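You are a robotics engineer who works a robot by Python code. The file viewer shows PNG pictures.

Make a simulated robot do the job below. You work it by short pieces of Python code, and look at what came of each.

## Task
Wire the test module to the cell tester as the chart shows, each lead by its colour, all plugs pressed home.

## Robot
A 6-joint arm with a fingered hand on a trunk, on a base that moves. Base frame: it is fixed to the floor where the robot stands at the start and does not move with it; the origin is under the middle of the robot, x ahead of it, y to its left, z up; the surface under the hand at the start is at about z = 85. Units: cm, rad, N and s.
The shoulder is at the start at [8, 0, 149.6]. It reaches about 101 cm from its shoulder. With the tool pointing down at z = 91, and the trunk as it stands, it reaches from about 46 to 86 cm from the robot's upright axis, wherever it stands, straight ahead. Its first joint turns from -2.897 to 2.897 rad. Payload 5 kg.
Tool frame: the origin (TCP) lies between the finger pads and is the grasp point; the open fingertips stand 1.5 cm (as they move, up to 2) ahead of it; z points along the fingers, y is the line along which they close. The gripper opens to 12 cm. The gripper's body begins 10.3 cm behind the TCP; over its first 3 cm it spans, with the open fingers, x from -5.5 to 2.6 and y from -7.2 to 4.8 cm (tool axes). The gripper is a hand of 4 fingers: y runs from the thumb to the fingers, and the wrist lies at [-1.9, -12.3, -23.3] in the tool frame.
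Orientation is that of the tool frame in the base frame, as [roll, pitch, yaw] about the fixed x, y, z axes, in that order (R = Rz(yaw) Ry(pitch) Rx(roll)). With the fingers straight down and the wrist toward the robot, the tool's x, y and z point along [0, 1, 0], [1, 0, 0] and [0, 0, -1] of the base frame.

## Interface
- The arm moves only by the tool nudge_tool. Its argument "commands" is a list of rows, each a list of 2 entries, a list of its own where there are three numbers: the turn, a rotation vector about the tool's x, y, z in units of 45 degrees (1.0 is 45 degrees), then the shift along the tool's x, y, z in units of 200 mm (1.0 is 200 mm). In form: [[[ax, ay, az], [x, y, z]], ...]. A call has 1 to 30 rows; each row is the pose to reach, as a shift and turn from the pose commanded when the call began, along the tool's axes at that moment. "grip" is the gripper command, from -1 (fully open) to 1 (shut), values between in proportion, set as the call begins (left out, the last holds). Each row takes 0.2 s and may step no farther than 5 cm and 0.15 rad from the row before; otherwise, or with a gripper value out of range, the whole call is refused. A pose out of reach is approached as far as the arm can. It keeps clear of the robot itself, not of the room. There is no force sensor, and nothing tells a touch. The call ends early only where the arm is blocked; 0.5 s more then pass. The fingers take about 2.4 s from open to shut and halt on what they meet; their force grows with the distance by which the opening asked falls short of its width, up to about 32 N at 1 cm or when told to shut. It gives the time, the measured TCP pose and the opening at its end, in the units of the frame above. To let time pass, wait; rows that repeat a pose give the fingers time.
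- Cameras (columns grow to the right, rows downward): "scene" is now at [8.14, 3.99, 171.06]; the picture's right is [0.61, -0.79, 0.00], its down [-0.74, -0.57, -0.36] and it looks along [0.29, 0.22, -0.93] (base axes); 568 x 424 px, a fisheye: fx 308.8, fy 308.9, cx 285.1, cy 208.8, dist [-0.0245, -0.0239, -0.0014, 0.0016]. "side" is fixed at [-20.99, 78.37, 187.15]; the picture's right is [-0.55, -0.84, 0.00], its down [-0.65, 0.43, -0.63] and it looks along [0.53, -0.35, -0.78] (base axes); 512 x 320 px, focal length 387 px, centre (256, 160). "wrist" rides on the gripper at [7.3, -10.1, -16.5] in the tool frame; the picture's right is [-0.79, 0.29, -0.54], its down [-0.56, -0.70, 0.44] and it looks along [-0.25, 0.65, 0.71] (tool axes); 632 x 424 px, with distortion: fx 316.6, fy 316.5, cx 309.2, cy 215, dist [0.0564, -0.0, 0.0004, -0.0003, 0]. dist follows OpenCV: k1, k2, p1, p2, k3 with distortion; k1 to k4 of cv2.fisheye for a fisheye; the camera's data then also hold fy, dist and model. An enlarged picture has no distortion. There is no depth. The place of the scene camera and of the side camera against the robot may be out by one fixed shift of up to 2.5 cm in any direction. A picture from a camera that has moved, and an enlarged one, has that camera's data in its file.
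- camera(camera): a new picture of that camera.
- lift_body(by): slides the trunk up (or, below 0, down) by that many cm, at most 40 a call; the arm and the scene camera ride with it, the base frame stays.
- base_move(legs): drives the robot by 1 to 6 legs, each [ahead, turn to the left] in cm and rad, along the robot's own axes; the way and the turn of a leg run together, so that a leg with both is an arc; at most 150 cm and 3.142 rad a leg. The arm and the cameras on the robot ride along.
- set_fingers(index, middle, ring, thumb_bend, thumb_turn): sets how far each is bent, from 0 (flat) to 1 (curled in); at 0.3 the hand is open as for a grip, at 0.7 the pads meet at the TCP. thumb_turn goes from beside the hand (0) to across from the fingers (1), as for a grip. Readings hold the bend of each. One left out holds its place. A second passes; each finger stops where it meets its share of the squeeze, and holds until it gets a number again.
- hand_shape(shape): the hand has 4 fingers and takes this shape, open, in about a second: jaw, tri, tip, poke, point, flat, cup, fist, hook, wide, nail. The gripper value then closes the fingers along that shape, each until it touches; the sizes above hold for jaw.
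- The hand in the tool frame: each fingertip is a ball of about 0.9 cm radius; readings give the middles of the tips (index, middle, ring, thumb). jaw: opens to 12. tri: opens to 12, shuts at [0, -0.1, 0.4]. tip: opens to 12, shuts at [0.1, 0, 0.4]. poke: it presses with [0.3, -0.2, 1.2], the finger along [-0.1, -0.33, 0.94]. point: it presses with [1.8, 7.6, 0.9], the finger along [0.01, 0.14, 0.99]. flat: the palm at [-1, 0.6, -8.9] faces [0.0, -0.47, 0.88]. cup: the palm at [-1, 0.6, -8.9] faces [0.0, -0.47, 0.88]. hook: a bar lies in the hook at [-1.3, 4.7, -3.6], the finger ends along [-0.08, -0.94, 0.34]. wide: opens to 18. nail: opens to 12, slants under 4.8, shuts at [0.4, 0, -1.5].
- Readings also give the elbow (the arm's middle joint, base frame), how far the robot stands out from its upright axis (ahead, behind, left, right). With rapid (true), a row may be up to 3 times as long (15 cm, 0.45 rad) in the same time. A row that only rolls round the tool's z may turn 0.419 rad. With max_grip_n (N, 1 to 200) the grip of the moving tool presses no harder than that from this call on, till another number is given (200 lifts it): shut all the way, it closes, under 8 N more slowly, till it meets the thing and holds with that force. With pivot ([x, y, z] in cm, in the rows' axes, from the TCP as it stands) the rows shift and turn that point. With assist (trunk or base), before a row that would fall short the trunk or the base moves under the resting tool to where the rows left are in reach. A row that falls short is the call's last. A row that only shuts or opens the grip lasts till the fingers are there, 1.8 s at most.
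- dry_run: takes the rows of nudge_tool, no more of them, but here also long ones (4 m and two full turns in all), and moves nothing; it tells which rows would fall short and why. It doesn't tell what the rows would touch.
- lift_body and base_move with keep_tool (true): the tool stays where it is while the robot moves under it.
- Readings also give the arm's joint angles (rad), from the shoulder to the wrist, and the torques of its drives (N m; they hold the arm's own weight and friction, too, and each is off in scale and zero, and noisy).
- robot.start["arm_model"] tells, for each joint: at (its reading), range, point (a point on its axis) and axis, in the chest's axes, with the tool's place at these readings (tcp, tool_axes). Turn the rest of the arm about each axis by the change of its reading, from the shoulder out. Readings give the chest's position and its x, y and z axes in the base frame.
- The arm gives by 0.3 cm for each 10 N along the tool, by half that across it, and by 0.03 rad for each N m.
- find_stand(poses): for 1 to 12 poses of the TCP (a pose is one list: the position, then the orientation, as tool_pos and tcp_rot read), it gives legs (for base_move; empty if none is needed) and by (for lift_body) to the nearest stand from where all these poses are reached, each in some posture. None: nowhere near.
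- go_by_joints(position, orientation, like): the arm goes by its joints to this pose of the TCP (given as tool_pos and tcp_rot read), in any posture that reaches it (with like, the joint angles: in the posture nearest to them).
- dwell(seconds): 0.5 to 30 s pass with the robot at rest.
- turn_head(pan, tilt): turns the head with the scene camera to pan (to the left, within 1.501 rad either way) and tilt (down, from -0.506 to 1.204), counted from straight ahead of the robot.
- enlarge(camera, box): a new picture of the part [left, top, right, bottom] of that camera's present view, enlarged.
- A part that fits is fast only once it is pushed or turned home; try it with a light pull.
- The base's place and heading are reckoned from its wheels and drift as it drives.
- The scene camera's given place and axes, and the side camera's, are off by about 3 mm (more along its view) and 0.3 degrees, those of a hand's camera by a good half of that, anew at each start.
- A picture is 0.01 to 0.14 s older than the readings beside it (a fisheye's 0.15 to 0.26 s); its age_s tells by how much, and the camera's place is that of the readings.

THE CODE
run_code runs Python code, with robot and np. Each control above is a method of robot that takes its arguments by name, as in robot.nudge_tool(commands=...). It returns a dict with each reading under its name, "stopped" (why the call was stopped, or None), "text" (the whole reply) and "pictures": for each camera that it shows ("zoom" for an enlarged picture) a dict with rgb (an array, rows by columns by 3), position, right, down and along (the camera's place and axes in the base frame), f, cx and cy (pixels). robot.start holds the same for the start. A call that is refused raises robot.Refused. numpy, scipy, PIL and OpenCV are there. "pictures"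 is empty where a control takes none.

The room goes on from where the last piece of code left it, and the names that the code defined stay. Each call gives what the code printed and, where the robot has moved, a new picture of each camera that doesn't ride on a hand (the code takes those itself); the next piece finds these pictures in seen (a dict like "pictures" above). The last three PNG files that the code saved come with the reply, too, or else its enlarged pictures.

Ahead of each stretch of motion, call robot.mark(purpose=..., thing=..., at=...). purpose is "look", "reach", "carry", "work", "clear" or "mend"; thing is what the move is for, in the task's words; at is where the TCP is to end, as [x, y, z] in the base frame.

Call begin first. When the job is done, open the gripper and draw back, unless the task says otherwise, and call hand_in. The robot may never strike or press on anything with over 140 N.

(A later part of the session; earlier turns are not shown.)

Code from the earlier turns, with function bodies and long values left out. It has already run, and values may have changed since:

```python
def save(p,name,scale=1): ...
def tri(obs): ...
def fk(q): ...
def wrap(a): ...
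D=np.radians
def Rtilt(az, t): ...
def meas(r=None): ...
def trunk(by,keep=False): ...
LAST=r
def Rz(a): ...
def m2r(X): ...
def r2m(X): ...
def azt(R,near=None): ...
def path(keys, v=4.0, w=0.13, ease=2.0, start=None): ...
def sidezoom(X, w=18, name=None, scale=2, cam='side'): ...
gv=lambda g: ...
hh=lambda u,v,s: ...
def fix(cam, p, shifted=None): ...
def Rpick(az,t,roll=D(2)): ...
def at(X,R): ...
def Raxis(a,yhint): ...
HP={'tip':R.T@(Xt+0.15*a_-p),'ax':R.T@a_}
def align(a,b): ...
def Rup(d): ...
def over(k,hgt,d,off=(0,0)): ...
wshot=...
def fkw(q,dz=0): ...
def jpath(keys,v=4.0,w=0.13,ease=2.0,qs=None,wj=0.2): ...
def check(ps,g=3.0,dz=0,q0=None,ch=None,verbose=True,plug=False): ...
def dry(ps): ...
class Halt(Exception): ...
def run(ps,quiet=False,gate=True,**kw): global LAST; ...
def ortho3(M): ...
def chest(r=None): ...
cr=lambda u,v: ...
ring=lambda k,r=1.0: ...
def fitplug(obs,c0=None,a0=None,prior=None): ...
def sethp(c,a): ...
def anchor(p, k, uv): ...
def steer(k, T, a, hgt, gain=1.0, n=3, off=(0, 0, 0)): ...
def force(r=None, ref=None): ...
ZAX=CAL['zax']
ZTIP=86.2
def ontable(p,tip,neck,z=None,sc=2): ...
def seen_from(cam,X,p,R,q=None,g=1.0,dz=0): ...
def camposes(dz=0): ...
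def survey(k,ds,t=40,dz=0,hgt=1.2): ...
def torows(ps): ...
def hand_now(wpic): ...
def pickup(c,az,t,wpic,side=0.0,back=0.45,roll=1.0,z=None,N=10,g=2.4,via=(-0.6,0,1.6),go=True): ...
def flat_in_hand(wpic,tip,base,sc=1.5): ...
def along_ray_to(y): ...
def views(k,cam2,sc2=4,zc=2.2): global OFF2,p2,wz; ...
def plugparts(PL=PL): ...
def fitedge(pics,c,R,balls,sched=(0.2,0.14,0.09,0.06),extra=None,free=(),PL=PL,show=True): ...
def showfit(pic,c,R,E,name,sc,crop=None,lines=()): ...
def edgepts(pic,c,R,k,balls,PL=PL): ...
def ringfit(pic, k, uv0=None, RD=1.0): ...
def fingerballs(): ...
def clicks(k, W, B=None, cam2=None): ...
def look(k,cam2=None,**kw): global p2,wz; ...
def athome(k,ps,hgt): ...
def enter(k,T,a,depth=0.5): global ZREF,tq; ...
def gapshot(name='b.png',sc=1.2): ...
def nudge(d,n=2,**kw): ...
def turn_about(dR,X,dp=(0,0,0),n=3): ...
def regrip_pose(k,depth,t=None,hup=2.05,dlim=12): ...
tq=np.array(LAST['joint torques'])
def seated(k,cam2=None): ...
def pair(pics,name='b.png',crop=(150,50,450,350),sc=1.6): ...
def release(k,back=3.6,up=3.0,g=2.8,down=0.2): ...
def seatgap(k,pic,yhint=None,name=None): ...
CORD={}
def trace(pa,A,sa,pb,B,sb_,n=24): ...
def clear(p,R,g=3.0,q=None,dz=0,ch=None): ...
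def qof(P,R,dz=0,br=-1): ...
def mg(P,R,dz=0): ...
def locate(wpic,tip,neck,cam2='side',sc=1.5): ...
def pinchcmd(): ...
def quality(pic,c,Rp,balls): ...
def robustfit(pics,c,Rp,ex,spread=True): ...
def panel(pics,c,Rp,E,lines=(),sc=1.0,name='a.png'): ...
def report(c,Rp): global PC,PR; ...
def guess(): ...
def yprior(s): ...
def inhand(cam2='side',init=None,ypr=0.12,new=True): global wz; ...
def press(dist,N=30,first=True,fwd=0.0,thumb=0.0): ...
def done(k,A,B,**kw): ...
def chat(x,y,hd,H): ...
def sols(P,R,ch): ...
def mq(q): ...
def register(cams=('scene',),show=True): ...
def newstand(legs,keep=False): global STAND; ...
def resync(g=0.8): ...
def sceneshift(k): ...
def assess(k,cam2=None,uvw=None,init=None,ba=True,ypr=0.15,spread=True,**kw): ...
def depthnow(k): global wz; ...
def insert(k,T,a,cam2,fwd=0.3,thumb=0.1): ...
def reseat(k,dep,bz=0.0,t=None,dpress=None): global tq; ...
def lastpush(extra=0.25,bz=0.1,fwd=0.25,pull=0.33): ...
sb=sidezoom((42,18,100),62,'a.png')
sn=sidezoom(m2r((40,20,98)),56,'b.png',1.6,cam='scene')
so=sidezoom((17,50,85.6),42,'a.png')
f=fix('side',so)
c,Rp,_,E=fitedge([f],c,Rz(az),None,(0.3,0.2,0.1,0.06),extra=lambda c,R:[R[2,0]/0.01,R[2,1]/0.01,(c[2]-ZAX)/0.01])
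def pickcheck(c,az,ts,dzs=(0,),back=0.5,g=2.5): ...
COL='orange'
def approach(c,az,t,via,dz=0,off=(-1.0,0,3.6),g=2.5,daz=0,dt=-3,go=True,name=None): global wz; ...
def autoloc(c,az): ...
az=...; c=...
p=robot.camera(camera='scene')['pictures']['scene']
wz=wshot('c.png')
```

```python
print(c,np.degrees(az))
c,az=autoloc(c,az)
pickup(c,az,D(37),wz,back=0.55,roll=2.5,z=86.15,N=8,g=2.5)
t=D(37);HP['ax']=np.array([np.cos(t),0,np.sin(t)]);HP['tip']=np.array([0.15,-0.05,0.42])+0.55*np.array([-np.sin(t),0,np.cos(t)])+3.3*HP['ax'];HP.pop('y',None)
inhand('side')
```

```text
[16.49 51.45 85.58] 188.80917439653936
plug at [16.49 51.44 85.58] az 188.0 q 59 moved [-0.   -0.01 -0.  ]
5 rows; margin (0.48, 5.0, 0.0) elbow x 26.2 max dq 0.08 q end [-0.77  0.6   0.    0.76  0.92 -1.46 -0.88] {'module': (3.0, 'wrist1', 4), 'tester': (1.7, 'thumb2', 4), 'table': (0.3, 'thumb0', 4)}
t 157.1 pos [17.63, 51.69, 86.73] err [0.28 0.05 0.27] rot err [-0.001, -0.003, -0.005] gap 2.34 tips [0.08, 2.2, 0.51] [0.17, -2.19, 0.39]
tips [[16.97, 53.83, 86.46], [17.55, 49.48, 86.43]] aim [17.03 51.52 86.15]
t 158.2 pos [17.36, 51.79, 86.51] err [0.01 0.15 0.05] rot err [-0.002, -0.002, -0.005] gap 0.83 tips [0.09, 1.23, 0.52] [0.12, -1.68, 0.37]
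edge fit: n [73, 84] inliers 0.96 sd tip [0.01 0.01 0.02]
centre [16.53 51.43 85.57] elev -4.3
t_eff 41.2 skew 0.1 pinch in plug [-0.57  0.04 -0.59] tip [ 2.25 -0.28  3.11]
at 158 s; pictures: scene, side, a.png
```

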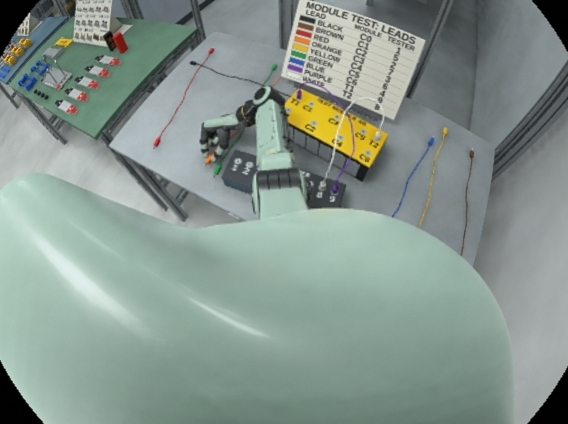

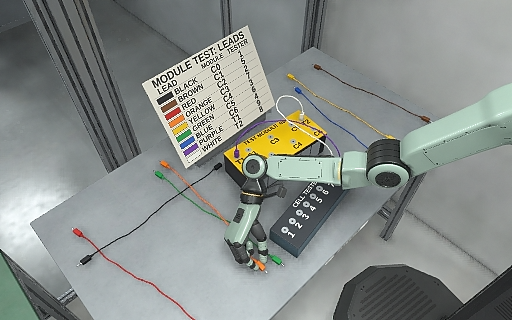

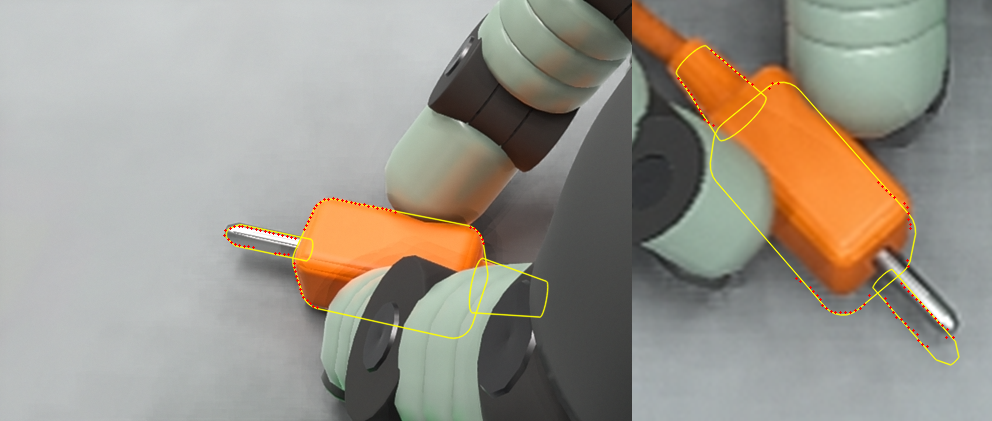

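```python
HP['ax']=np.array([np.cos(D(38)),0,np.sin(D(38))]);HP['tip']=np.array([2.3,-0.25,3.0])
survey('7',[-60,-48,-35,-20],t=36)
P0=pinchcmd()
end=over('7',1.3,D(-48))
print(end[0],np.degrees(azt(end[1])))
keys=[at(P0+[0.3,0,4.5],Rpick(az,D(35),D(2))),at([20,43,99],Rtilt(D(170),D(12))),at([23.5,29,100],Rtilt(D(142),D(-35))),(end[0]+[0,0,2.0],end[1]),end]
ps=path(keys,v=3.5,w=0.13);m,q=check(ps,1.0,plug=True);print(dry(ps))
```

```text
-60 q [-1.11 -0.08  0.    1.96 -1.06 -1.58  0.07] m 0.42 elbow 8.2 side tip/neck -1.6 -1.0 scene -0.2 1.0 {'plugs': (1.9, 'thumb0/8')}
-48 q [-1.1  -0.2   0.    2.07 -0.99 -1.4  -0.03] m 0.50 elbow 6.1 side tip/neck -0.8 -1.4 scene -0.4 1.0 {'plugs': (1.7, 'thumb0/8')}
-35 q [-1.04 -0.32  0.    2.16 -0.86 -1.16 -0.19] m 0.40 elbow 3.4 side tip/neck -0.6 -1.6 scene -0.7 1.0 {'plugs': (1.4, 'thumb0/8')}
-20 q [-0.87 -0.43  0.    2.24 -0.57 -0.86 -0.52] m 0.33 elbow -0.7 side tip/neck -0.6 -0.5 scene -0.8 1.0 {'plugs': (1.1, 'thumb0/8')}
[26.45 21.47 95.67] [132. -52.]
19 rows; margin (0.29, 3.0, 12.0) elbow x 6.1 max dq 0.26 q end [-1.09 -0.2   0.    2.08 -0.95 -1.4  -0.04] {'module': (3.8, 'wrist1', 0), 'tester': (2.4, 'thumb2', 0), 'table': (1.2, 'thumb0', 0), 'plugs': (2.1, 'thumb0/8', 18), 'cord': (3.0, 'thumb0/white', 18), 'pin': (0.5, 'table', 0)}
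True
at 158 s; pictures: scene, side
```

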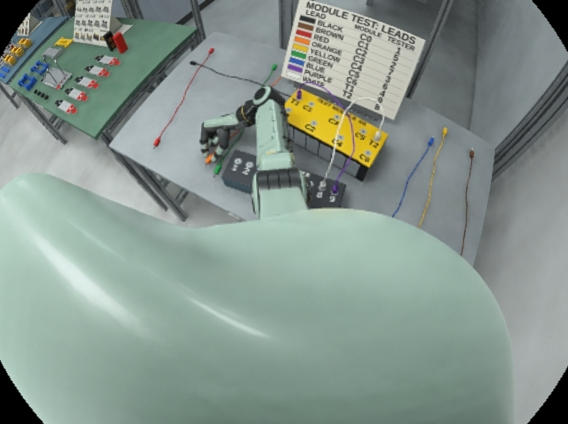

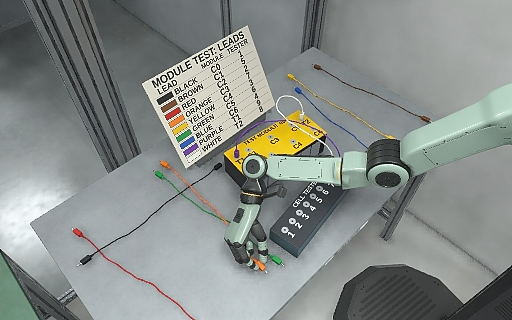

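```python
end=over('7',1.4,D(-54))
keys=[at(P0+[0.3,0,4.5],Rpick(az,D(35),D(2))),at([20,43,99],Rtilt(D(168),D(12))),at([23.5,29,100],Rtilt(D(137),D(-35))),(end[0]+[0,0,2.0],end[1]),end]
ps=path(keys,v=3.5,w=0.13);m,q=check(ps,1.0,plug=True)
robot.mark(purpose='carry',thing='orange plug to tester socket 7',at=end[0].tolist())
run(ps,max_grip_n=14,grip=1);resync()
T,a=look('7','scene')
```

```text
19 rows; margin (0.31, 3.0, 11.0) elbow x 7.2 max dq 0.26 q end [-1.1  -0.14  0.    2.04 -1.   -1.5   0.02] {'module': (3.8, 'wrist1', 0), 'tester': (2.4, 'thumb2', 0), 'table': (1.2, 'thumb0', 0), 'plugs': (2.3, 'thumb0/8', 18), 'cord': (3.1, 'thumb0/white', 18), 'pin': (0.6, 'table', 0)}
t 162.7 pos [26.38, 21.54, 95.65] err [-0.16  0.03 -0.12] rot err [-0.0, -0.002, -0.001] gap 0.88 tips [0.09, 1.23, 0.52] [0.34, -1.58, 0.29]
anchor wrist [0.09 0.16 0.02] score 30 | scene [0.19 0.   0.  ] from 3 rings
edge fit: n [71, 53] inliers 1.00 sd tip [0.03 0.01 0.01]
t_eff 36.6 skew 2.6 pinch in plug [-0.69 -0.12 -0.78] tip [2.54 0.06 3.11]
tip - socket [0.06 0.25 1.02] tilt deg [1.4 2.7]
at 163 s; pictures: scene, side, a.png
```

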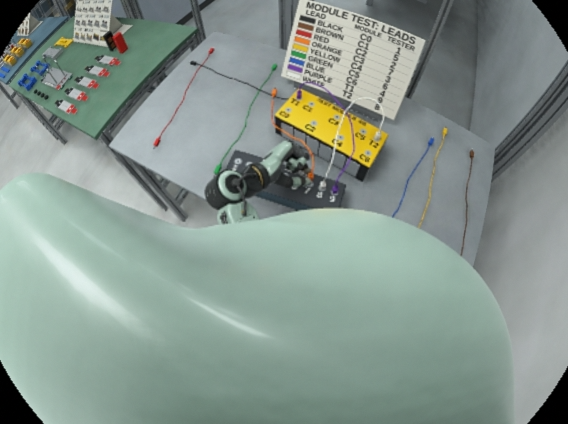

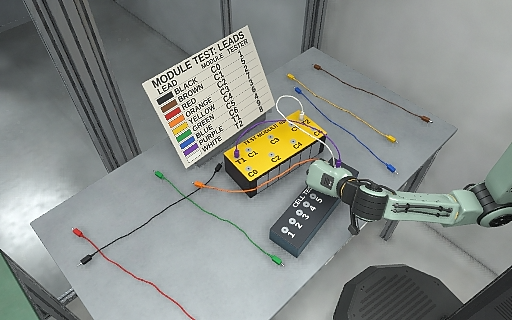

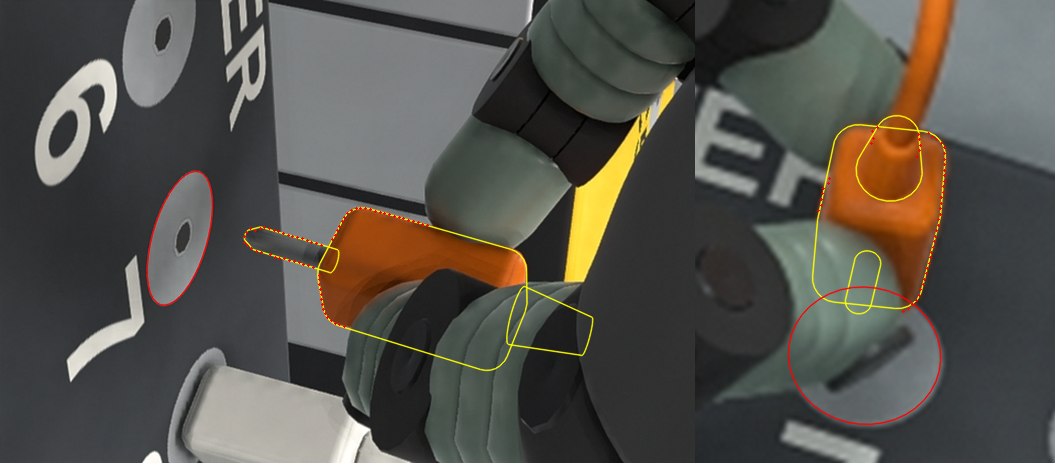

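```python
run(steer('7',T,a,0.33,n=2))
T,a=look('7','scene',spread=False)
```

```text
t 163.7 pos [26.37, 21.52, 95.11] err [-0.08  0.05  0.15] rot err [-0.002, -0.003, 0.001] gap 0.83 tips [0.09, 1.23, 0.52] [0.18, -1.59, 0.41]
anchor wrist [0.15 0.19 0.12] score 30 | scene [ 0.19 -0.02  0.  ] from 3 rings
edge fit: n [74, 53] inliers 0.98 sd tip [0.03 0.01 0.01]
t_eff 35.8 skew 0.9 pinch in plug [-0.68 -0.16 -0.83] tip [ 2.46 -0.02  3.18]
tip - socket [-0.04 -0.08  0.54] tilt deg [-1.7 -0.6]
at 164 s; pictures: scene, side, a.png
```

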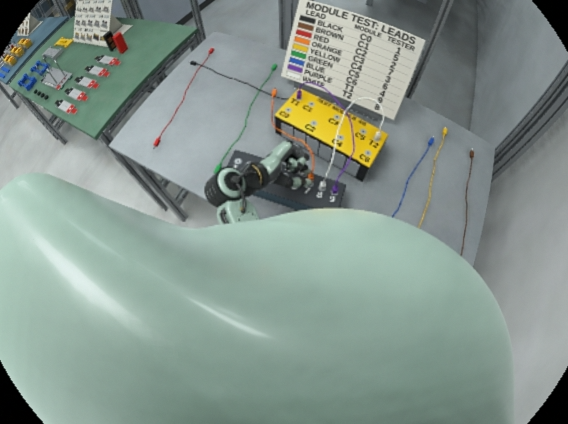

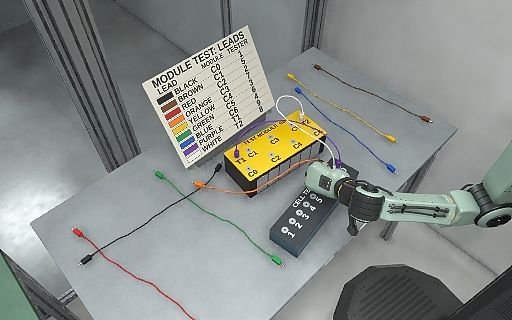

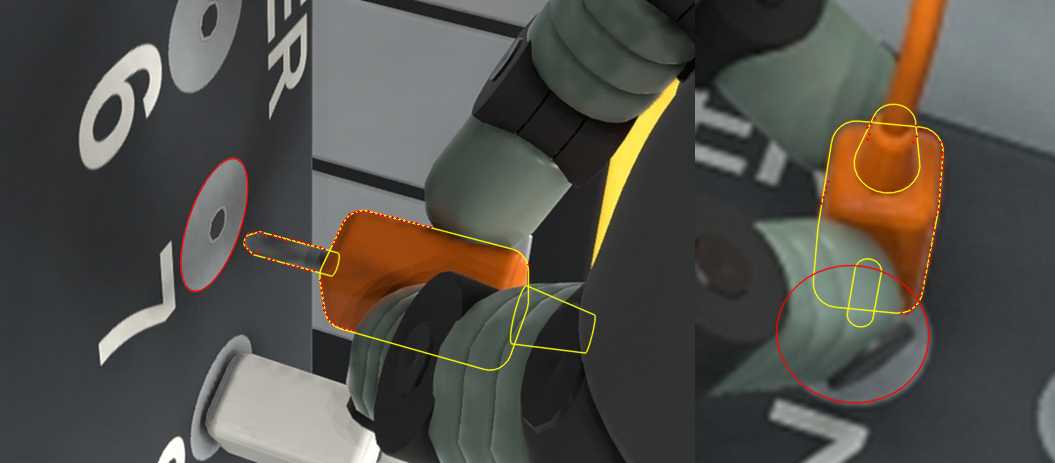

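```python
enter('7',T,a,0.6);T,a=look('7','scene',ba=False,spread=False)
```

```text
t 165.3 pos [26.47, 21.43, 94.05] err [ 0.06 -0.09  0.23] rot err [-0.005, 0.001, 0.0] gap 0.82 tips [0.16, 1.19, 0.51] [0.15, -1.63, 0.32]
force [ 2.59  1.2  -0.21]
anchor wrist [0.12 0.17 0.09] score 28 | scene [ 0.19 -0.01  0.  ] from 3 rings
edge fit: n [66, 53] inliers 0.97 sd tip [0.03 0.01 0.01]
t_eff 33.3 skew -1.7 pinch in plug [-0.42 -0.25 -0.78] tip [ 2.43 -0.06  2.84]
tip - socket [-0.04  0.03 -0.29] tilt deg [-4.2  0.2]
at 165 s; pictures: scene, side, a.png
```

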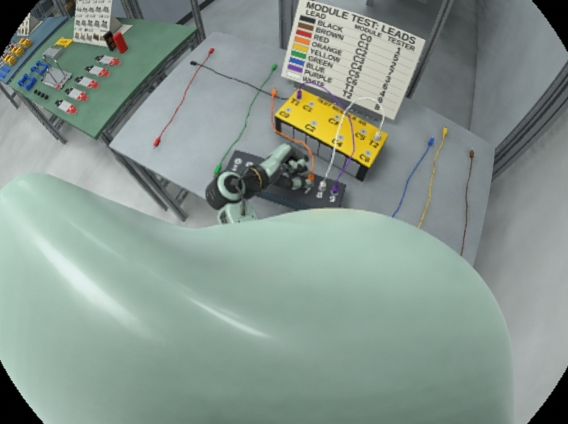

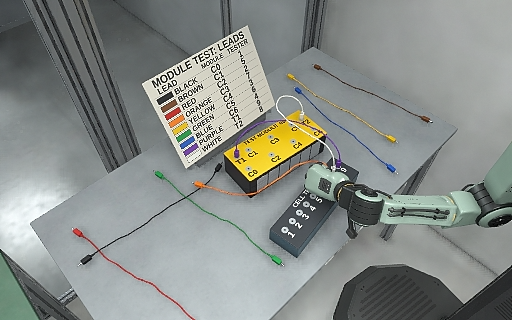

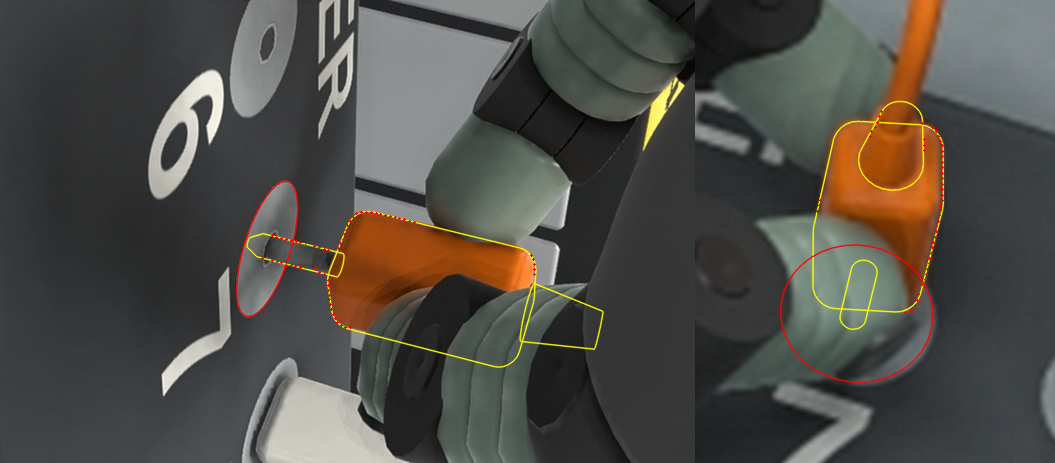

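```python
dep=0.29
press(1.4-dep+0.7,fwd=0.25,thumb=0.2);gapshot('b.png',1.0)
T,a=look('7','scene',ba=False,spread=True)
```

```text
t 167.2 pos [26.33, 21.44, 93.07] err [-0.05  0.24  1.06] rot err [0.004, -0.013, 0.001] gap 0.66 tips [0.17, 1.15, 0.47] [-0.05, -1.33, 0.32]
force [ 2.61  3.08 17.3 ]
anchor wrist [0.06 0.12 0.01] score 28 | scene [ 0.2  -0.01  0.  ] from 3 rings
edge fit: n [40, 60] inliers 0.98 sd tip [0.04 0.02 0.01]
t_eff 36.5 skew -2.8 pinch in plug [-0.27 -0.23 -0.71] tip [ 2.12 -0.01  2.8 ]
tip - socket [-0.   -0.02 -1.  ] tilt deg [-2.5 -2.4]
at 167 s; pictures: scene, side, b.png, a.png
```

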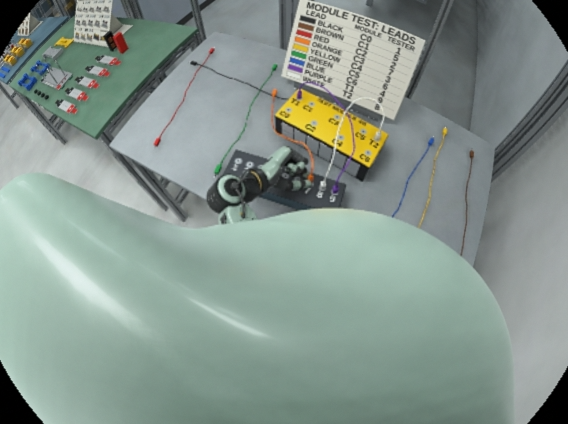

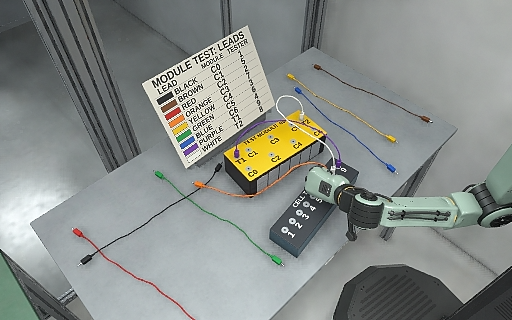

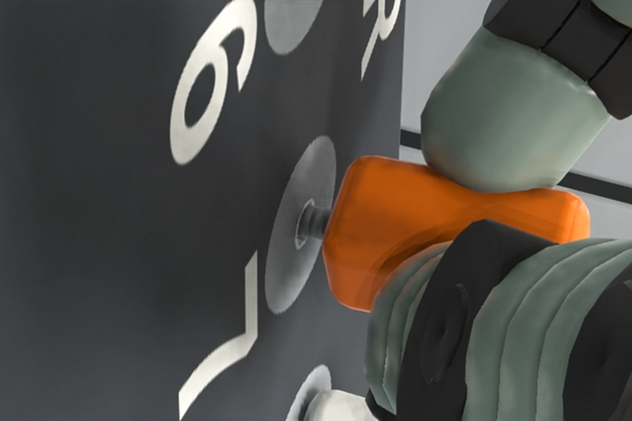

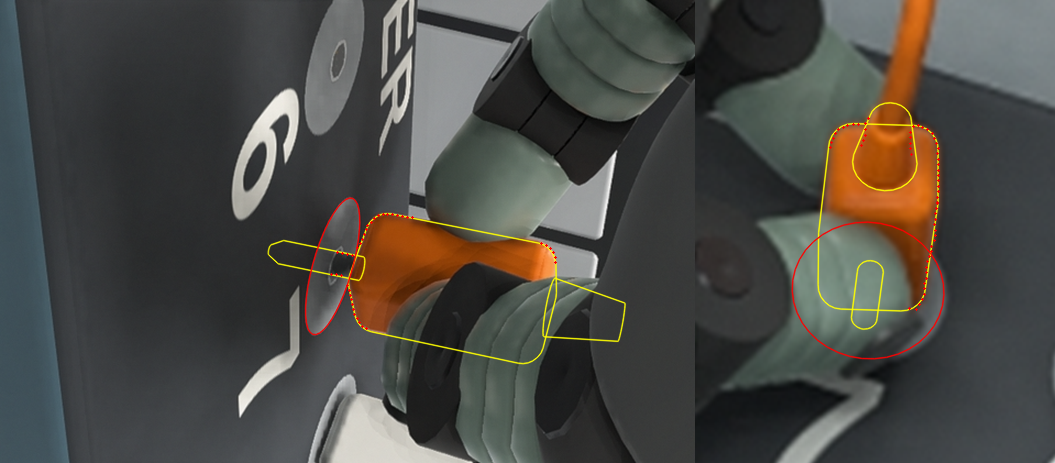

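```python
nudge([-0.16,-0.12,-0.55],2);gapshot('b.png',1.0)
T,a=look('7','scene',ba=False,spread=True)
```

```text
t 168.0 pos [26.24, 21.36, 92.52] err [0.02 0.28 1.06] rot err [0.007, -0.017, 0.002] gap 0.66 tips [0.22, 1.39, 0.57] [-0.27, -1.29, 0.19]
force [ 4.44  5.55 20.92]
anchor wrist [0.1  0.17 0.06] score 16 | scene [ 0.2  -0.02  0.  ] from 3 rings
edge fit: n [53, 21] inliers 0.88 sd tip [0.09 0.04 0.01]
t_eff 35.3 skew -3.3 pinch in plug [-0.04  0.29  0.57] tip [ 2.52 -0.58  1.64]
tip - socket [-1.23  0.53 -1.2 ] tilt deg [-3.4 -1.6]
at 168 s; pictures: scene, side, b.png, a.png
```

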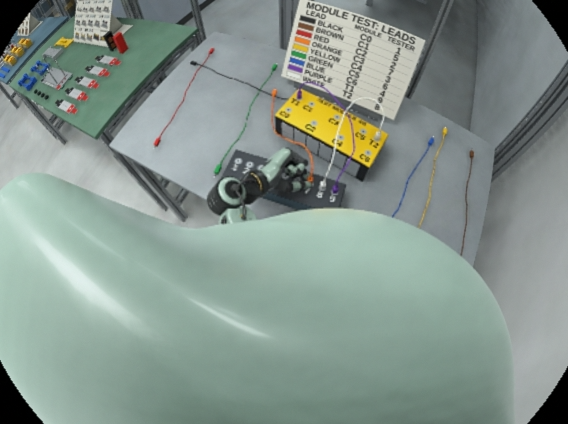

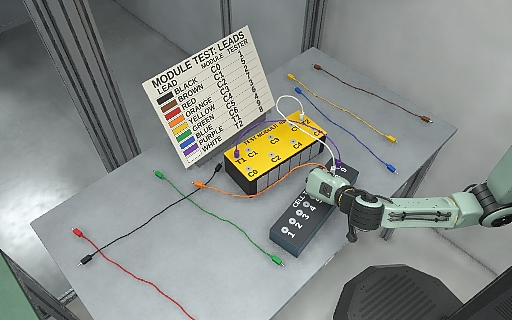

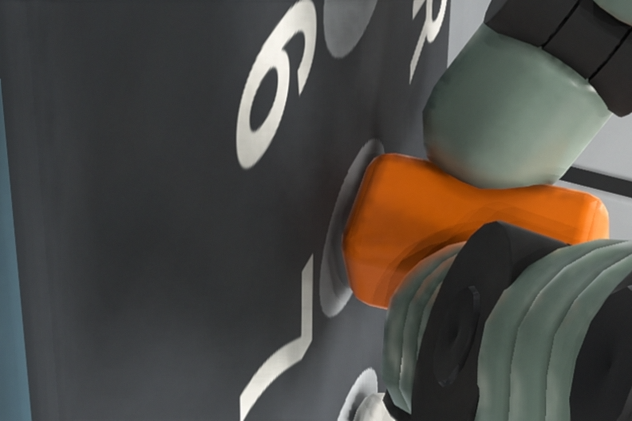

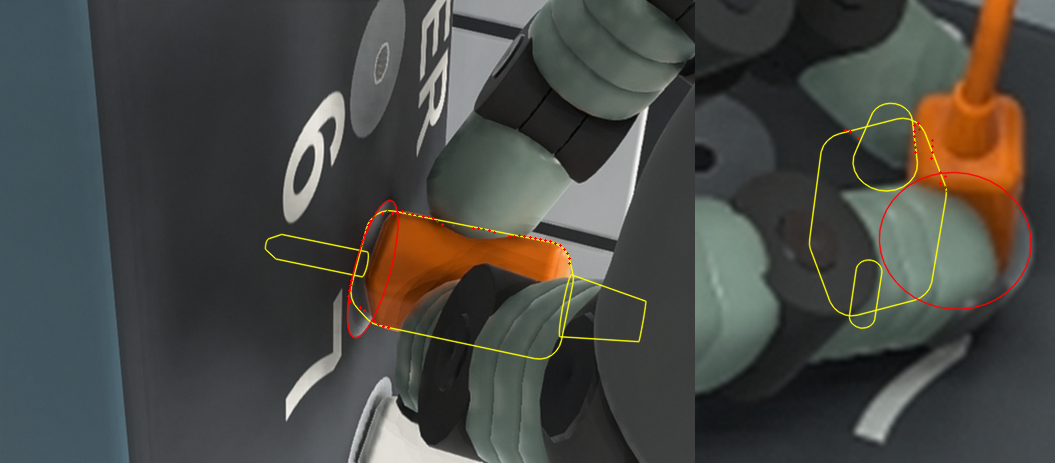

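```python
A,B=lastpush(0.15,bz=0.15,fwd=0.2)
if force(ref=tq)[2]<-0.5: done('7',A,B)
else: pair([A,B])
```

```text
t 168.5 pos [26.25, 21.41, 92.5] err [0.03 0.33 1.19] rot err [0.005, -0.018, 0.001] gap 0.66 tips [0.22, 1.39, 0.57] [-0.43, -1.28, 0.15]
force [ 2.4   4.25 21.17]
t 169.2 pos [26.27, 21.43, 92.73] err [0.16 0.18 0.05] rot err [0.002, -0.004, 0.001] gap 0.65 tips [0.26, 1.26, 0.61] [-0.16, -1.31, 0.16]
force [ 6.74  3.23 -5.41]
tool rose 0.23
t 170.9 pos [24.16, 24.04, 95.79] err [ 0.11 -0.16  0.31] rot err [0.001, -0.001, -0.0] gap 2.89 tips [0.18, 2.37, 0.49] [0.0, -2.56, 0.38]
7 gap 0.037 good pts 90 ring score 21 tilt [-0.   0.9]
at 171 s; pictures: scene, side, a.png
```

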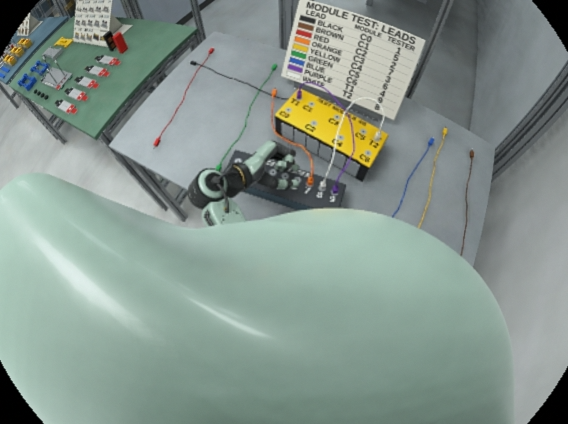

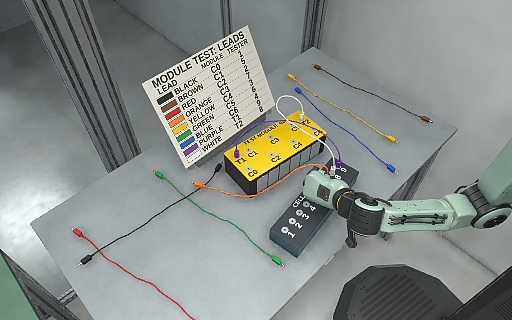

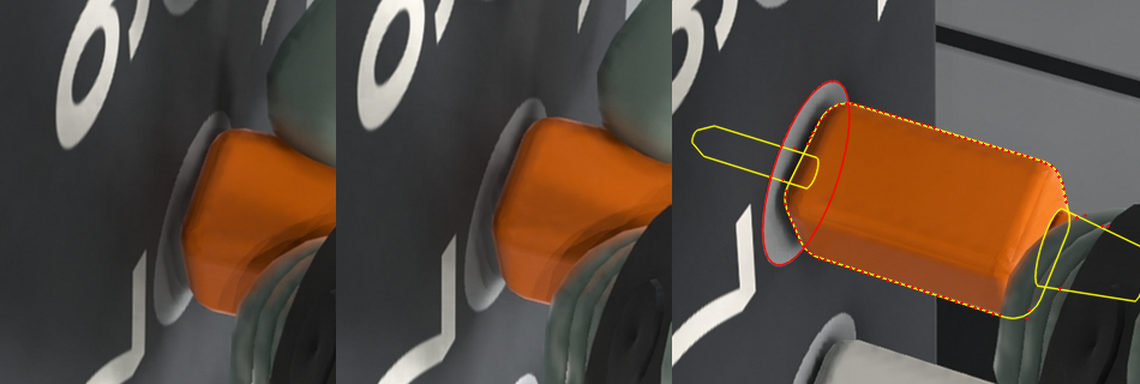

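```python
sa=sidezoom([46,50,86],42,'a.png',1.5,'side')
sb=sidezoom([46,50,86],50,'b.png',1.5,'scene')
sc_=sidezoom([36,36,92],80,'c.png',1.5,'side')
```

```text
at 171 s; pictures: a.png, b.png, c.png
```

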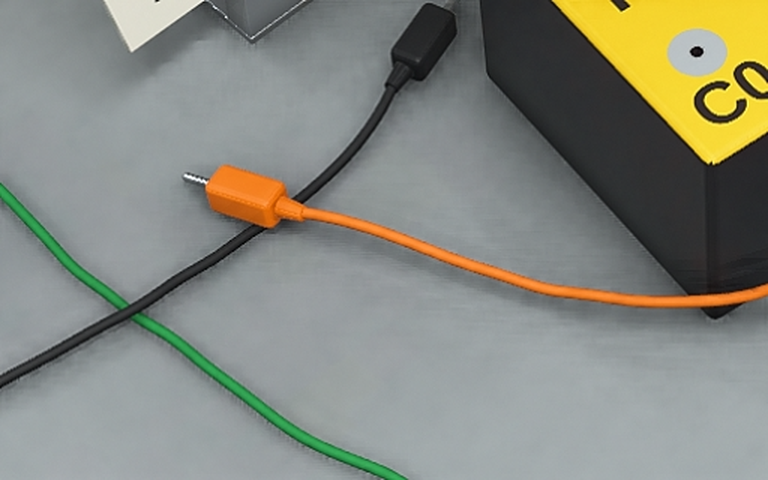

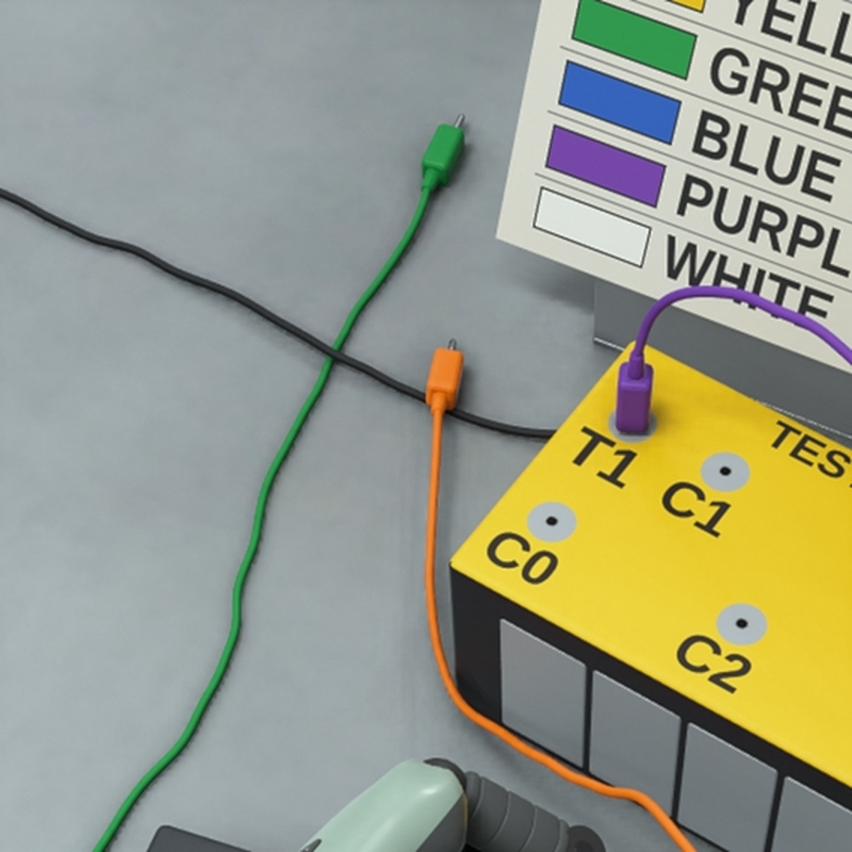

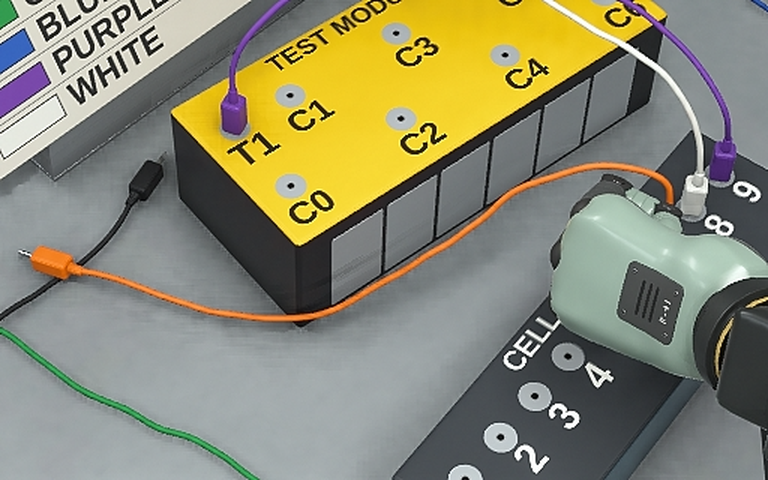

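```python
fa,fb=fix('side',sa),fix('scene',sb)
Tt=tri([(fa,*hh(183,176,1.5)),(fb,*hh(453,340,1.5))]);Nn=tri([(fa,*hh(303,212,1.5)),(fb,*hh(438,414,1.5))]);print(Tt,Nn)
Tt=np.array(Tt[0] if isinstance(Tt,tuple) else Tt);Nn=np.array(Nn[0] if isinstance(Nn,tuple) else Nn)
a_=(Tt-Nn)/np.linalg.norm(Tt-Nn);c=(Tt+Nn)/2-0.18*a_;print(c,a_,np.linalg.norm(Tt-Nn),np.degrees(np.arctan2(a_[1],a_[0])))
c1,R1,_,E=fitedge([fa,fb],c,Raxis(a_,np.cross([0,0,1.],a_)),None,(0.2,0.12,0.08,0.06))
print(c1,R1,np.degrees(np.arctan2(R1[1,0],R1[0,0])))
panel([fa,fb],c1,R1,E)
c=c1;az=np.arctan2(R1[1,0],R1[0,0])
pickcheck(c,az,[10,20,28,35,42],dzs=(0,-5,-10,-15,-20))
```

```text
(array([52.58, 54.13, 85.49]), array([0.07, 0.07])) (array([48.31, 51.49, 86.21]), array([0.11, 0.11]))
[50.29 52.72 85.88] [ 0.84  0.52 -0.14] 5.074313959999618 31.75669803338169
edge fit: n [127, 82] inliers 0.89 sd tip [0.01 0.01 0.03]
[50.21 52.75 86.05] [[ 0.84 -0.48  0.24]
 [ 0.5   0.86 -0.05]
 [-0.18  0.16  0.97]] 30.886781689898385
t 10 [(0, -9.0), (-5, -9.0), (-10, -9.0), (-15, -9.0), (-20, -9.0)] {'module': (3.1, 'ring2')}
t 20 [(0, -9.0), (-5, -9.0), (-10, -9.0), (-15, -9.0), (-20, 0.21)] {'module': (2.2, 'ring2'), 'plugs': (4.0, 'ring2/T1')}
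t 28 [(0, -9.0), (-5, -9.0), (-10, -9.0), (-15, 0.33), (-20, 0.42)] {'module': (1.7, 'ring2'), 'plugs': (3.8, 'ring2/T1')}
t 35 [(0, -9.0), (-5, -9.0), (-10, 0.24), (-15, 0.5), (-20, 0.47)] {'module': (1.3, 'ring2'), 'plugs': (3.8, 'middle2/T1')}
t 42 [(0, -9.0), (-5, -9.0), (-10, 0.37), (-15, 0.59), (-20, 0.53)] {'module': (1.0, 'ring2'), 'plugs': (3.8, 'middle2/T1')}
at 171 s; pictures: a.png
```

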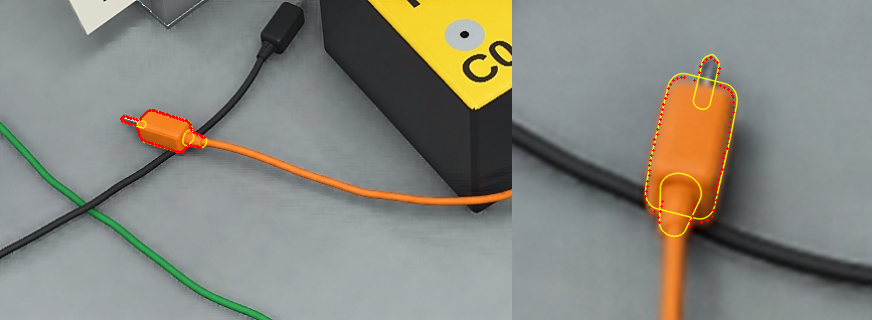

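```python
for dz in (0,-8,-14):
    print('dz',dz);survey('C3',[-60,-45,-30,-15,0,20,40],t=35,dz=dz)
print(CORD['purple'].round(1).tolist());print(CORD['white'].round(1).tolist())
```

```text
dz 0
-60 q [-0.79  0.36  0.    1.5  -0.96 -1.31 -0.09] m 0.70 elbow 20.7 side tip/neck -3.7 -1.3 scene 0.5 1.0 {'plugs': (2.8, 'index2/T1'), 'cord': (-2.0, 'palm0/purple')}
-45 q [-0.74  0.23  0.    1.68 -0.77 -1.12 -0.34] m 0.88 elbow 17.8 side tip/neck -1.8 -1.8 scene 0.3 1.0 {'cord': (-1.2, 'ring2/purple')}
-30 q [-0.64  0.14  0.    1.81 -0.47 -0.95 -0.68] m 0.75 elbow 15.6 side tip/neck -1.3 -1.7 scene -0.3 1.0 {'cord': (-0.1, 'ring2/purple')}
-15 q [-0.51  0.08  0.    1.88 -0.05 -0.87 -1.12] m 0.69 elbow 14.3 side tip/neck -0.8 -1.7 scene -1.3 0.2 {'cord': (0.4, 'ring2/purple')}
0 q [-0.37  0.08  0.    1.88  0.41 -0.94 -1.6 ] m 0.69 elbow 14.7 side tip/neck -0.5 -1.3 scene -3.4 -0.7 {'cord': (-1.2, 'thumb2/white')}
20 q [-0.2   0.16  0.    1.78  0.83 -1.2  -2.05] m 0.79 elbow 18.2 side tip/neck -0.5 -0.9 scene -1.0 -1.7 {'cord': (-1.4, 'palm0/white')}
40 q [-0.1   0.31  0.    1.57  1.04 -1.51 -2.36] m 0.50 elbow 24.1 side tip/neck 0.1 0.5 scene -0.9 -1.9 {'cord': (-1.6, 'palm0/white')}
dz -8
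-60 q [-0.79  0.42  0.    1.65 -0.93 -1.43 -0.26] m 0.57 elbow 22.1 side tip/neck -3.7 -1.3 scene 0.7 1.0 {'plugs': (2.8, 'index2/T1'), 'cord': (-2.0, 'palm0/purple')}
-45 q [-0.74  0.3   0.    1.83 -0.71 -1.28 -0.5 ] m 0.73 elbow 19.7 side tip/neck -1.8 -1.8 scene 0.5 1.0 {'cord': (-1.2, 'ring2/purple')}
-30 q [-0.64  0.21  0.    1.97 -0.42 -1.16 -0.79] m 0.60 elbow 17.9 side tip/neck -1.3 -1.7 scene -0.0 1.0 {'cord': (-0.1, 'ring2/purple')}
-15 q [-0.51  0.16  0.    2.04 -0.04 -1.1  -1.14] m 0.53 elbow 17.0 side tip/neck -0.8 -1.7 scene -2.2 -0.4 {'cord': (0.4, 'ring2/purple')}
0 q [-0.37  0.16  0.    2.04  0.36 -1.15 -1.5 ] m 0.53 elbow 17.6 side tip/neck -0.5 -1.3 scene -3.5 -1.6 {'cord': (-1.2, 'thumb2/white')}
20 q [-0.2   0.23  0.    1.93  0.78 -1.36 -1.88] m 0.63 elbow 20.9 side tip/neck -0.5 -0.9 scene -1.7 -2.0 {'cord': (-1.4, 'palm0/white')}
40 q [-0.1   0.37  0.    1.72  1.04 -1.62 -2.17] m 0.39 elbow 26.3 side tip/neck 0.1 0.5 scene -1.5 -2.2 {'cord': (-1.6, 'palm0/white')}
dz -14
-60 q [-0.79  0.48  0.    1.74 -0.91 -1.53 -0.38] m 0.48 elbow 23.7 side tip/neck -3.7 -1.3 scene 0.9 1.0 {'plugs': (2.8, 'index2/T1'), 'cord': (-2.0, 'palm0/purple')}
-45 q [-0.74  0.38  0.    1.92 -0.69 -1.4  -0.61] m 0.60 elbow 21.7 side tip/neck -1.8 -1.8 scene 0.7 1.0 {'cord': (-1.2, 'ring2/purple')}
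-30 q [-0.64  0.29  0.    2.05 -0.39 -1.31 -0.86] m 0.51 elbow 20.4 side tip/neck -1.3 -1.7 scene 0.2 1.0 {'cord': (-0.1, 'ring2/purple')}
-15 q [-0.51  0.25  0.    2.12 -0.04 -1.28 -1.14] m 0.44 elbow 19.9 side tip/neck -0.8 -1.7 scene -3.3 -1.3 {'cord': (0.4, 'ring2/purple')}
0 q [-0.37  0.25  0.    2.13  0.34 -1.32 -1.43] m 0.44 elbow 20.8 side tip/neck -0.5 -1.3 scene -3.0 -2.3 {'cord': (-1.2, 'thumb2/white')}
20 q [-0.2   0.31  0.    2.02  0.76 -1.48 -1.77] m 0.53 elbow 23.9 side tip/neck -0.5 -0.9 scene -1.9 -1.7 {'cord': (-1.4, 'palm0/white')}
40 q [-0.1   0.44  0.    1.81  1.05 -1.69 -2.04] m 0.31 elbow 28.7 side tip/neck 0.1 0.5 scene -1.7 -1.6 {'cord': (-1.6, 'palm0/white')}
[[47.1, 40.1, 98.7], [47.4, 39.7, 100.5], [48.1, 38.4, 101.7], [48.0, 36.8, 102.8], [47.3, 35.6, 104.1], [46.7, 34.2, 105.2], [47.3, 32.7, 104.5], [46.8, 31.0, 104.9], [45.9, 29.4, 105.3], [45.7, 27.6, 104.8], [45.5, 25.7, 104.2], [45.0, 23.9, 103.6], [44.5, 22.2, 102.9], [43.5, 20.6, 102.5], [42.2, 19.3, 102.0], [40.8, 18.1, 101.4], [39.4, 16.9, 100.8], [38.0, 15.7, 100.2], [36.2, 15.1, 99.8], [34.3, 14.8, 99.6], [32.5, 14.6, 99.1], [30.7, 14.7, 98.3], [29.6, 14.5, 96.7], [29.0, 14.2, 94.9]]
[[49.4, 13.3, 98.4], [49.8, 13.5, 100.2], [50.6, 14.0, 101.7], [52.1, 14.9, 102.5], [53.1, 16.3, 103.2], [53.8, 18.0, 103.4], [54.0, 19.6, 103.0], [52.9, 21.1, 103.4], [51.5, 22.3, 103.4], [49.8, 23.1, 103.4], [47.9, 23.4, 103.4], [46.1, 23.3, 103.2], [44.2, 23.0, 103.0], [42.4, 22.6, 103.0], [40.6, 22.1, 102.9], [38.9, 21.5, 102.7], [37.2, 20.7, 102.3], [35.5, 20.0, 102.0], [33.8, 19.2, 101.8], [32.2, 18.5, 101.3], [30.8, 17.9, 100.1], [29.7, 17.6, 98.7], [28.7, 17.4, 97.1], [27.9, 17.2, 95.4]]
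at 171 s; pictures: none, as the robot has not moved
```

```python
c=np.array([50.25,52.72,85.95]);az=D(31)
via=[at([22.5,29,102],Rtilt(D(115),D(-38))),at([33,45,107],Rtilt(D(70),D(-3)))]
approach(c,az,D(31),via,dz=-13,off=(-1.2,0.2,3.4),dt=0,go=False)
pickcheck(c,az,[28,30,32],dzs=(-12,-13,-14,-15))
```

```text
18 rows; margin (-0.03, 5.0, 7.0) elbow x 8.4 max dq 0.20 q end [-0.96  0.88  0.    0.78 -0.82 -1.52  2.17] {'tester': (4.4, 'index0', 0), 'plugs': (3.6, 'index0/7', 0)}
lowered {'module': (1.8, 'ring2'), 'table': (3.6, 'index0'), 'plugs': (3.6, 'ring2/T1'), 'cord': (4.6, 'middle2/purple')}
t 28 [(-12, 0.12), (-13, 0.21), (-14, 0.28), (-15, 0.33)] {'module': (1.7, 'ring2'), 'plugs': (3.7, 'ring2/T1')}
t 30 [(-12, 0.23), (-13, 0.29), (-14, 0.35), (-15, 0.39)] {'module': (1.6, 'ring2'), 'plugs': (3.7, 'ring2/T1')}
t 32 [(-12, 0.3), (-13, 0.35), (-14, 0.4), (-15, 0.44)] {'module': (1.4, 'ring2'), 'plugs': (3.8, 'ring2/T1')}
at 171 s; pictures: none, as the robot has not moved
```

```python
for via in ([at([23,29,102],Rtilt(D(118),D(-30))),at([35,44,107],Rtilt(D(75),D(8)))],[at([24,29,102],Rtilt(D(122),D(-32))),at([36,43,108],Rtilt(D(85),D(10)))]):
    approach(c,az,D(30),via,dz=-14,off=(-1.2,0.2,3.4),dt=0,go=False)
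```

```text
19 rows; margin (0.08, 5.0, 6.0) elbow x 8.2 max dq 0.20 q end [-0.96  0.89  0.    0.79 -0.81 -1.54  2.14] {'tester': (4.1, 'index0', 0), 'plugs': (3.4, 'index0/7', 0)}
lowered {'module': (1.8, 'ring2'), 'table': (3.6, 'index0'), 'plugs': (3.6, 'ring2/T1'), 'cord': (4.6, 'middle2/purple')}
20 rows; margin (0.12, 5.0, 6.0) elbow x 8.2 max dq 0.20 q end [-0.96  0.89  0.    0.79 -0.81 -1.54  2.14] {'tester': (4.2, 'index0', 0), 'plugs': (3.4, 'thumb0/7', 0)}
lowered {'module': (1.8, 'ring2'), 'table': (3.6, 'index0'), 'plugs': (3.6, 'ring2/T1'), 'cord': (4.6, 'middle2/purple')}
at 171 s; pictures: none, as the robot has not moved
```

```python
c_side=c.copy()
hov=at(c+(-1.2)*np.array([np.cos(az),np.sin(az),0])+0.2*np.array([-np.sin(az),np.cos(az),0])+[0,0,3.4],Rpick(az,D(30),D(1)))
ps=path(via+[(hov[0]+[0,0,14],hov[1])],v=4.5,w=0.14);m,q=check(ps,2.5)
robot.mark(purpose='reach',thing='orange lead, free plug',at=(c+[0,0,1]).tolist())
run(ps,grip=gv(2.5));trunk(-14);resync()
wz=sidezoom((c+meas()[0])/2,90,'b.png',1.2,cam='wrist')
f=fix('side',sidezoom(r2m(c),42,cam='side'));w=fix('wrist',wz)
c1,R1,E=robustfit([w,f],c,Raxis(np.array([.85,.5,-.15]),np.array([-.5,.86,0])),lambda c,R:[R[2,1]/0.3],True);print(c1,R1.round(2),np.degrees(np.arctan2(R1[1,0],R1[0,0])));panel([w,f],c1,R1,E)
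```

```text
20 rows; margin (0.12, 5.0, 6.0) elbow x 8.2 max dq 0.20 q end [-0.96  0.89  0.    0.79 -0.81 -1.54  2.14] {'tester': (4.2, 'index0', 0), 'plugs': (3.4, 'thumb0/7', 0)}
t 175.5 pos [48.98, 52.07, 104.02] err [ 0.04 -0.04  0.32] rot err [-0.003, -0.006, -0.002] gap 2.38 tips [0.12, 2.16, 0.44] [0.01, -2.31, 0.31]
t 177.7 stopped None pos [48.96, 52.1, 89.97] rot [3.115, -0.527, 0.552] gap 2.38 q [-0.963, 0.887, 0.0, 0.81, -0.815, -1.552, 2.133] chest [-15.58, -0.35, 131.25] base [-15.75, -0.46, 0.01]
edge fit: n [89, 10] inliers 0.96 sd tip [0.05 0.03 0.1 ]
[50.35 52.61 85.54] [[ 0.86 -0.46  0.23]
 [ 0.47  0.88  0.02]
 [-0.21  0.09  0.97]] 28.626576954093306
at 178 s; pictures: scene, side, b.png, a.png
```

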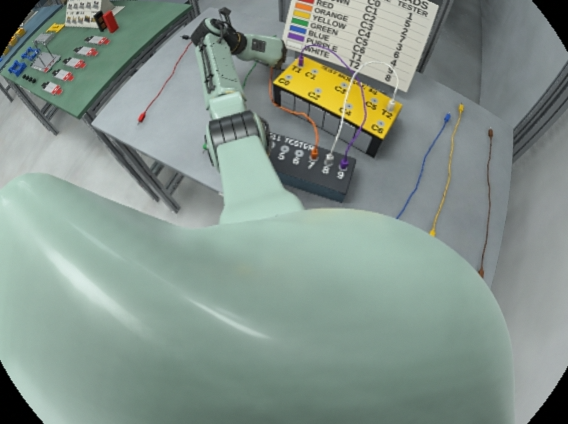

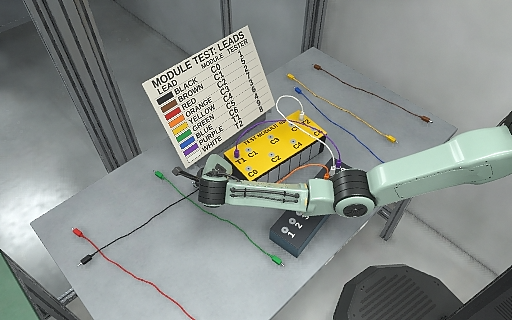

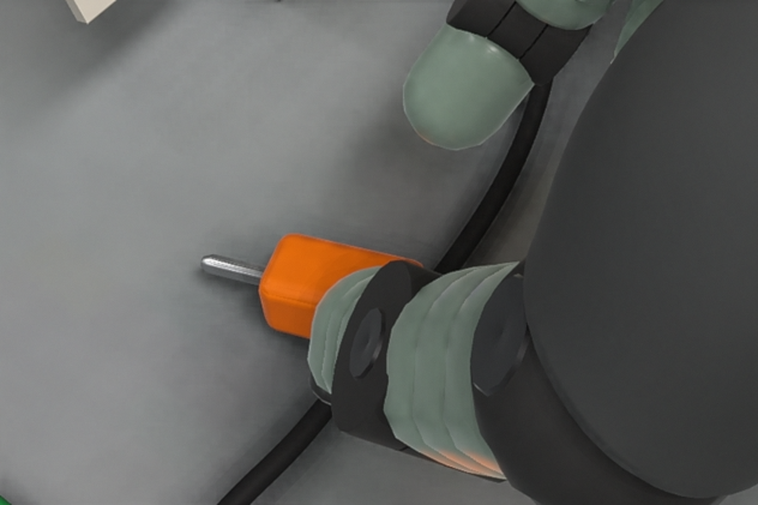

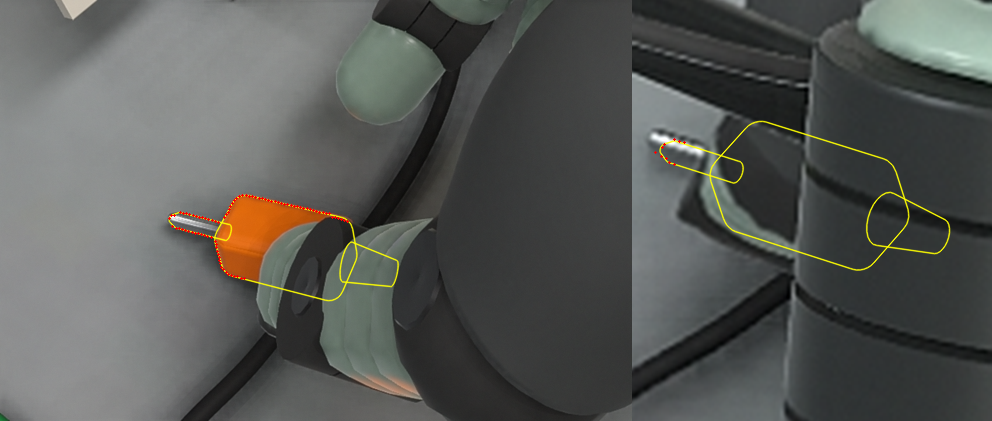

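```python
c1,R1,_,E=fitedge([w],c,Raxis(np.array([.85,.5,-.15]),np.array([-.5,.86,0])),fingerballs(),(0.25,0.15,0.09,0.06),extra=lambda c,R:[R[2,1]/0.2,(c[2]-85.82)/0.02])
print(c1,R1.round(2),np.degrees(np.arctan2(R1[1,0],R1[0,0])))
c2,R2,_,E=fitedge([w,fa],c1,R1,None,(0.25,0.15,0.09,0.06))
print(c2,R2.round(2),np.degrees(np.arctan2(R2[1,0],R2[0,0])));panel([w,fa],c2,R2,E)
```

```text
edge fit: n [90] inliers 0.94 sd tip [0.01 0.02 0.05]
[50.22 52.7  85.82] [[ 0.86 -0.47  0.21]
 [ 0.47  0.88  0.06]
 [-0.22  0.05  0.98]] 28.439393834562704
edge fit: n [92, 120] inliers 0.97 sd tip [0.02 0.02 0.05]
[49.91 52.88 86.51] [[ 0.85 -0.5   0.15]
 [ 0.47  0.86  0.19]
 [-0.22 -0.09  0.97]] 28.956386897077984
at 178 s; pictures: a.png
```

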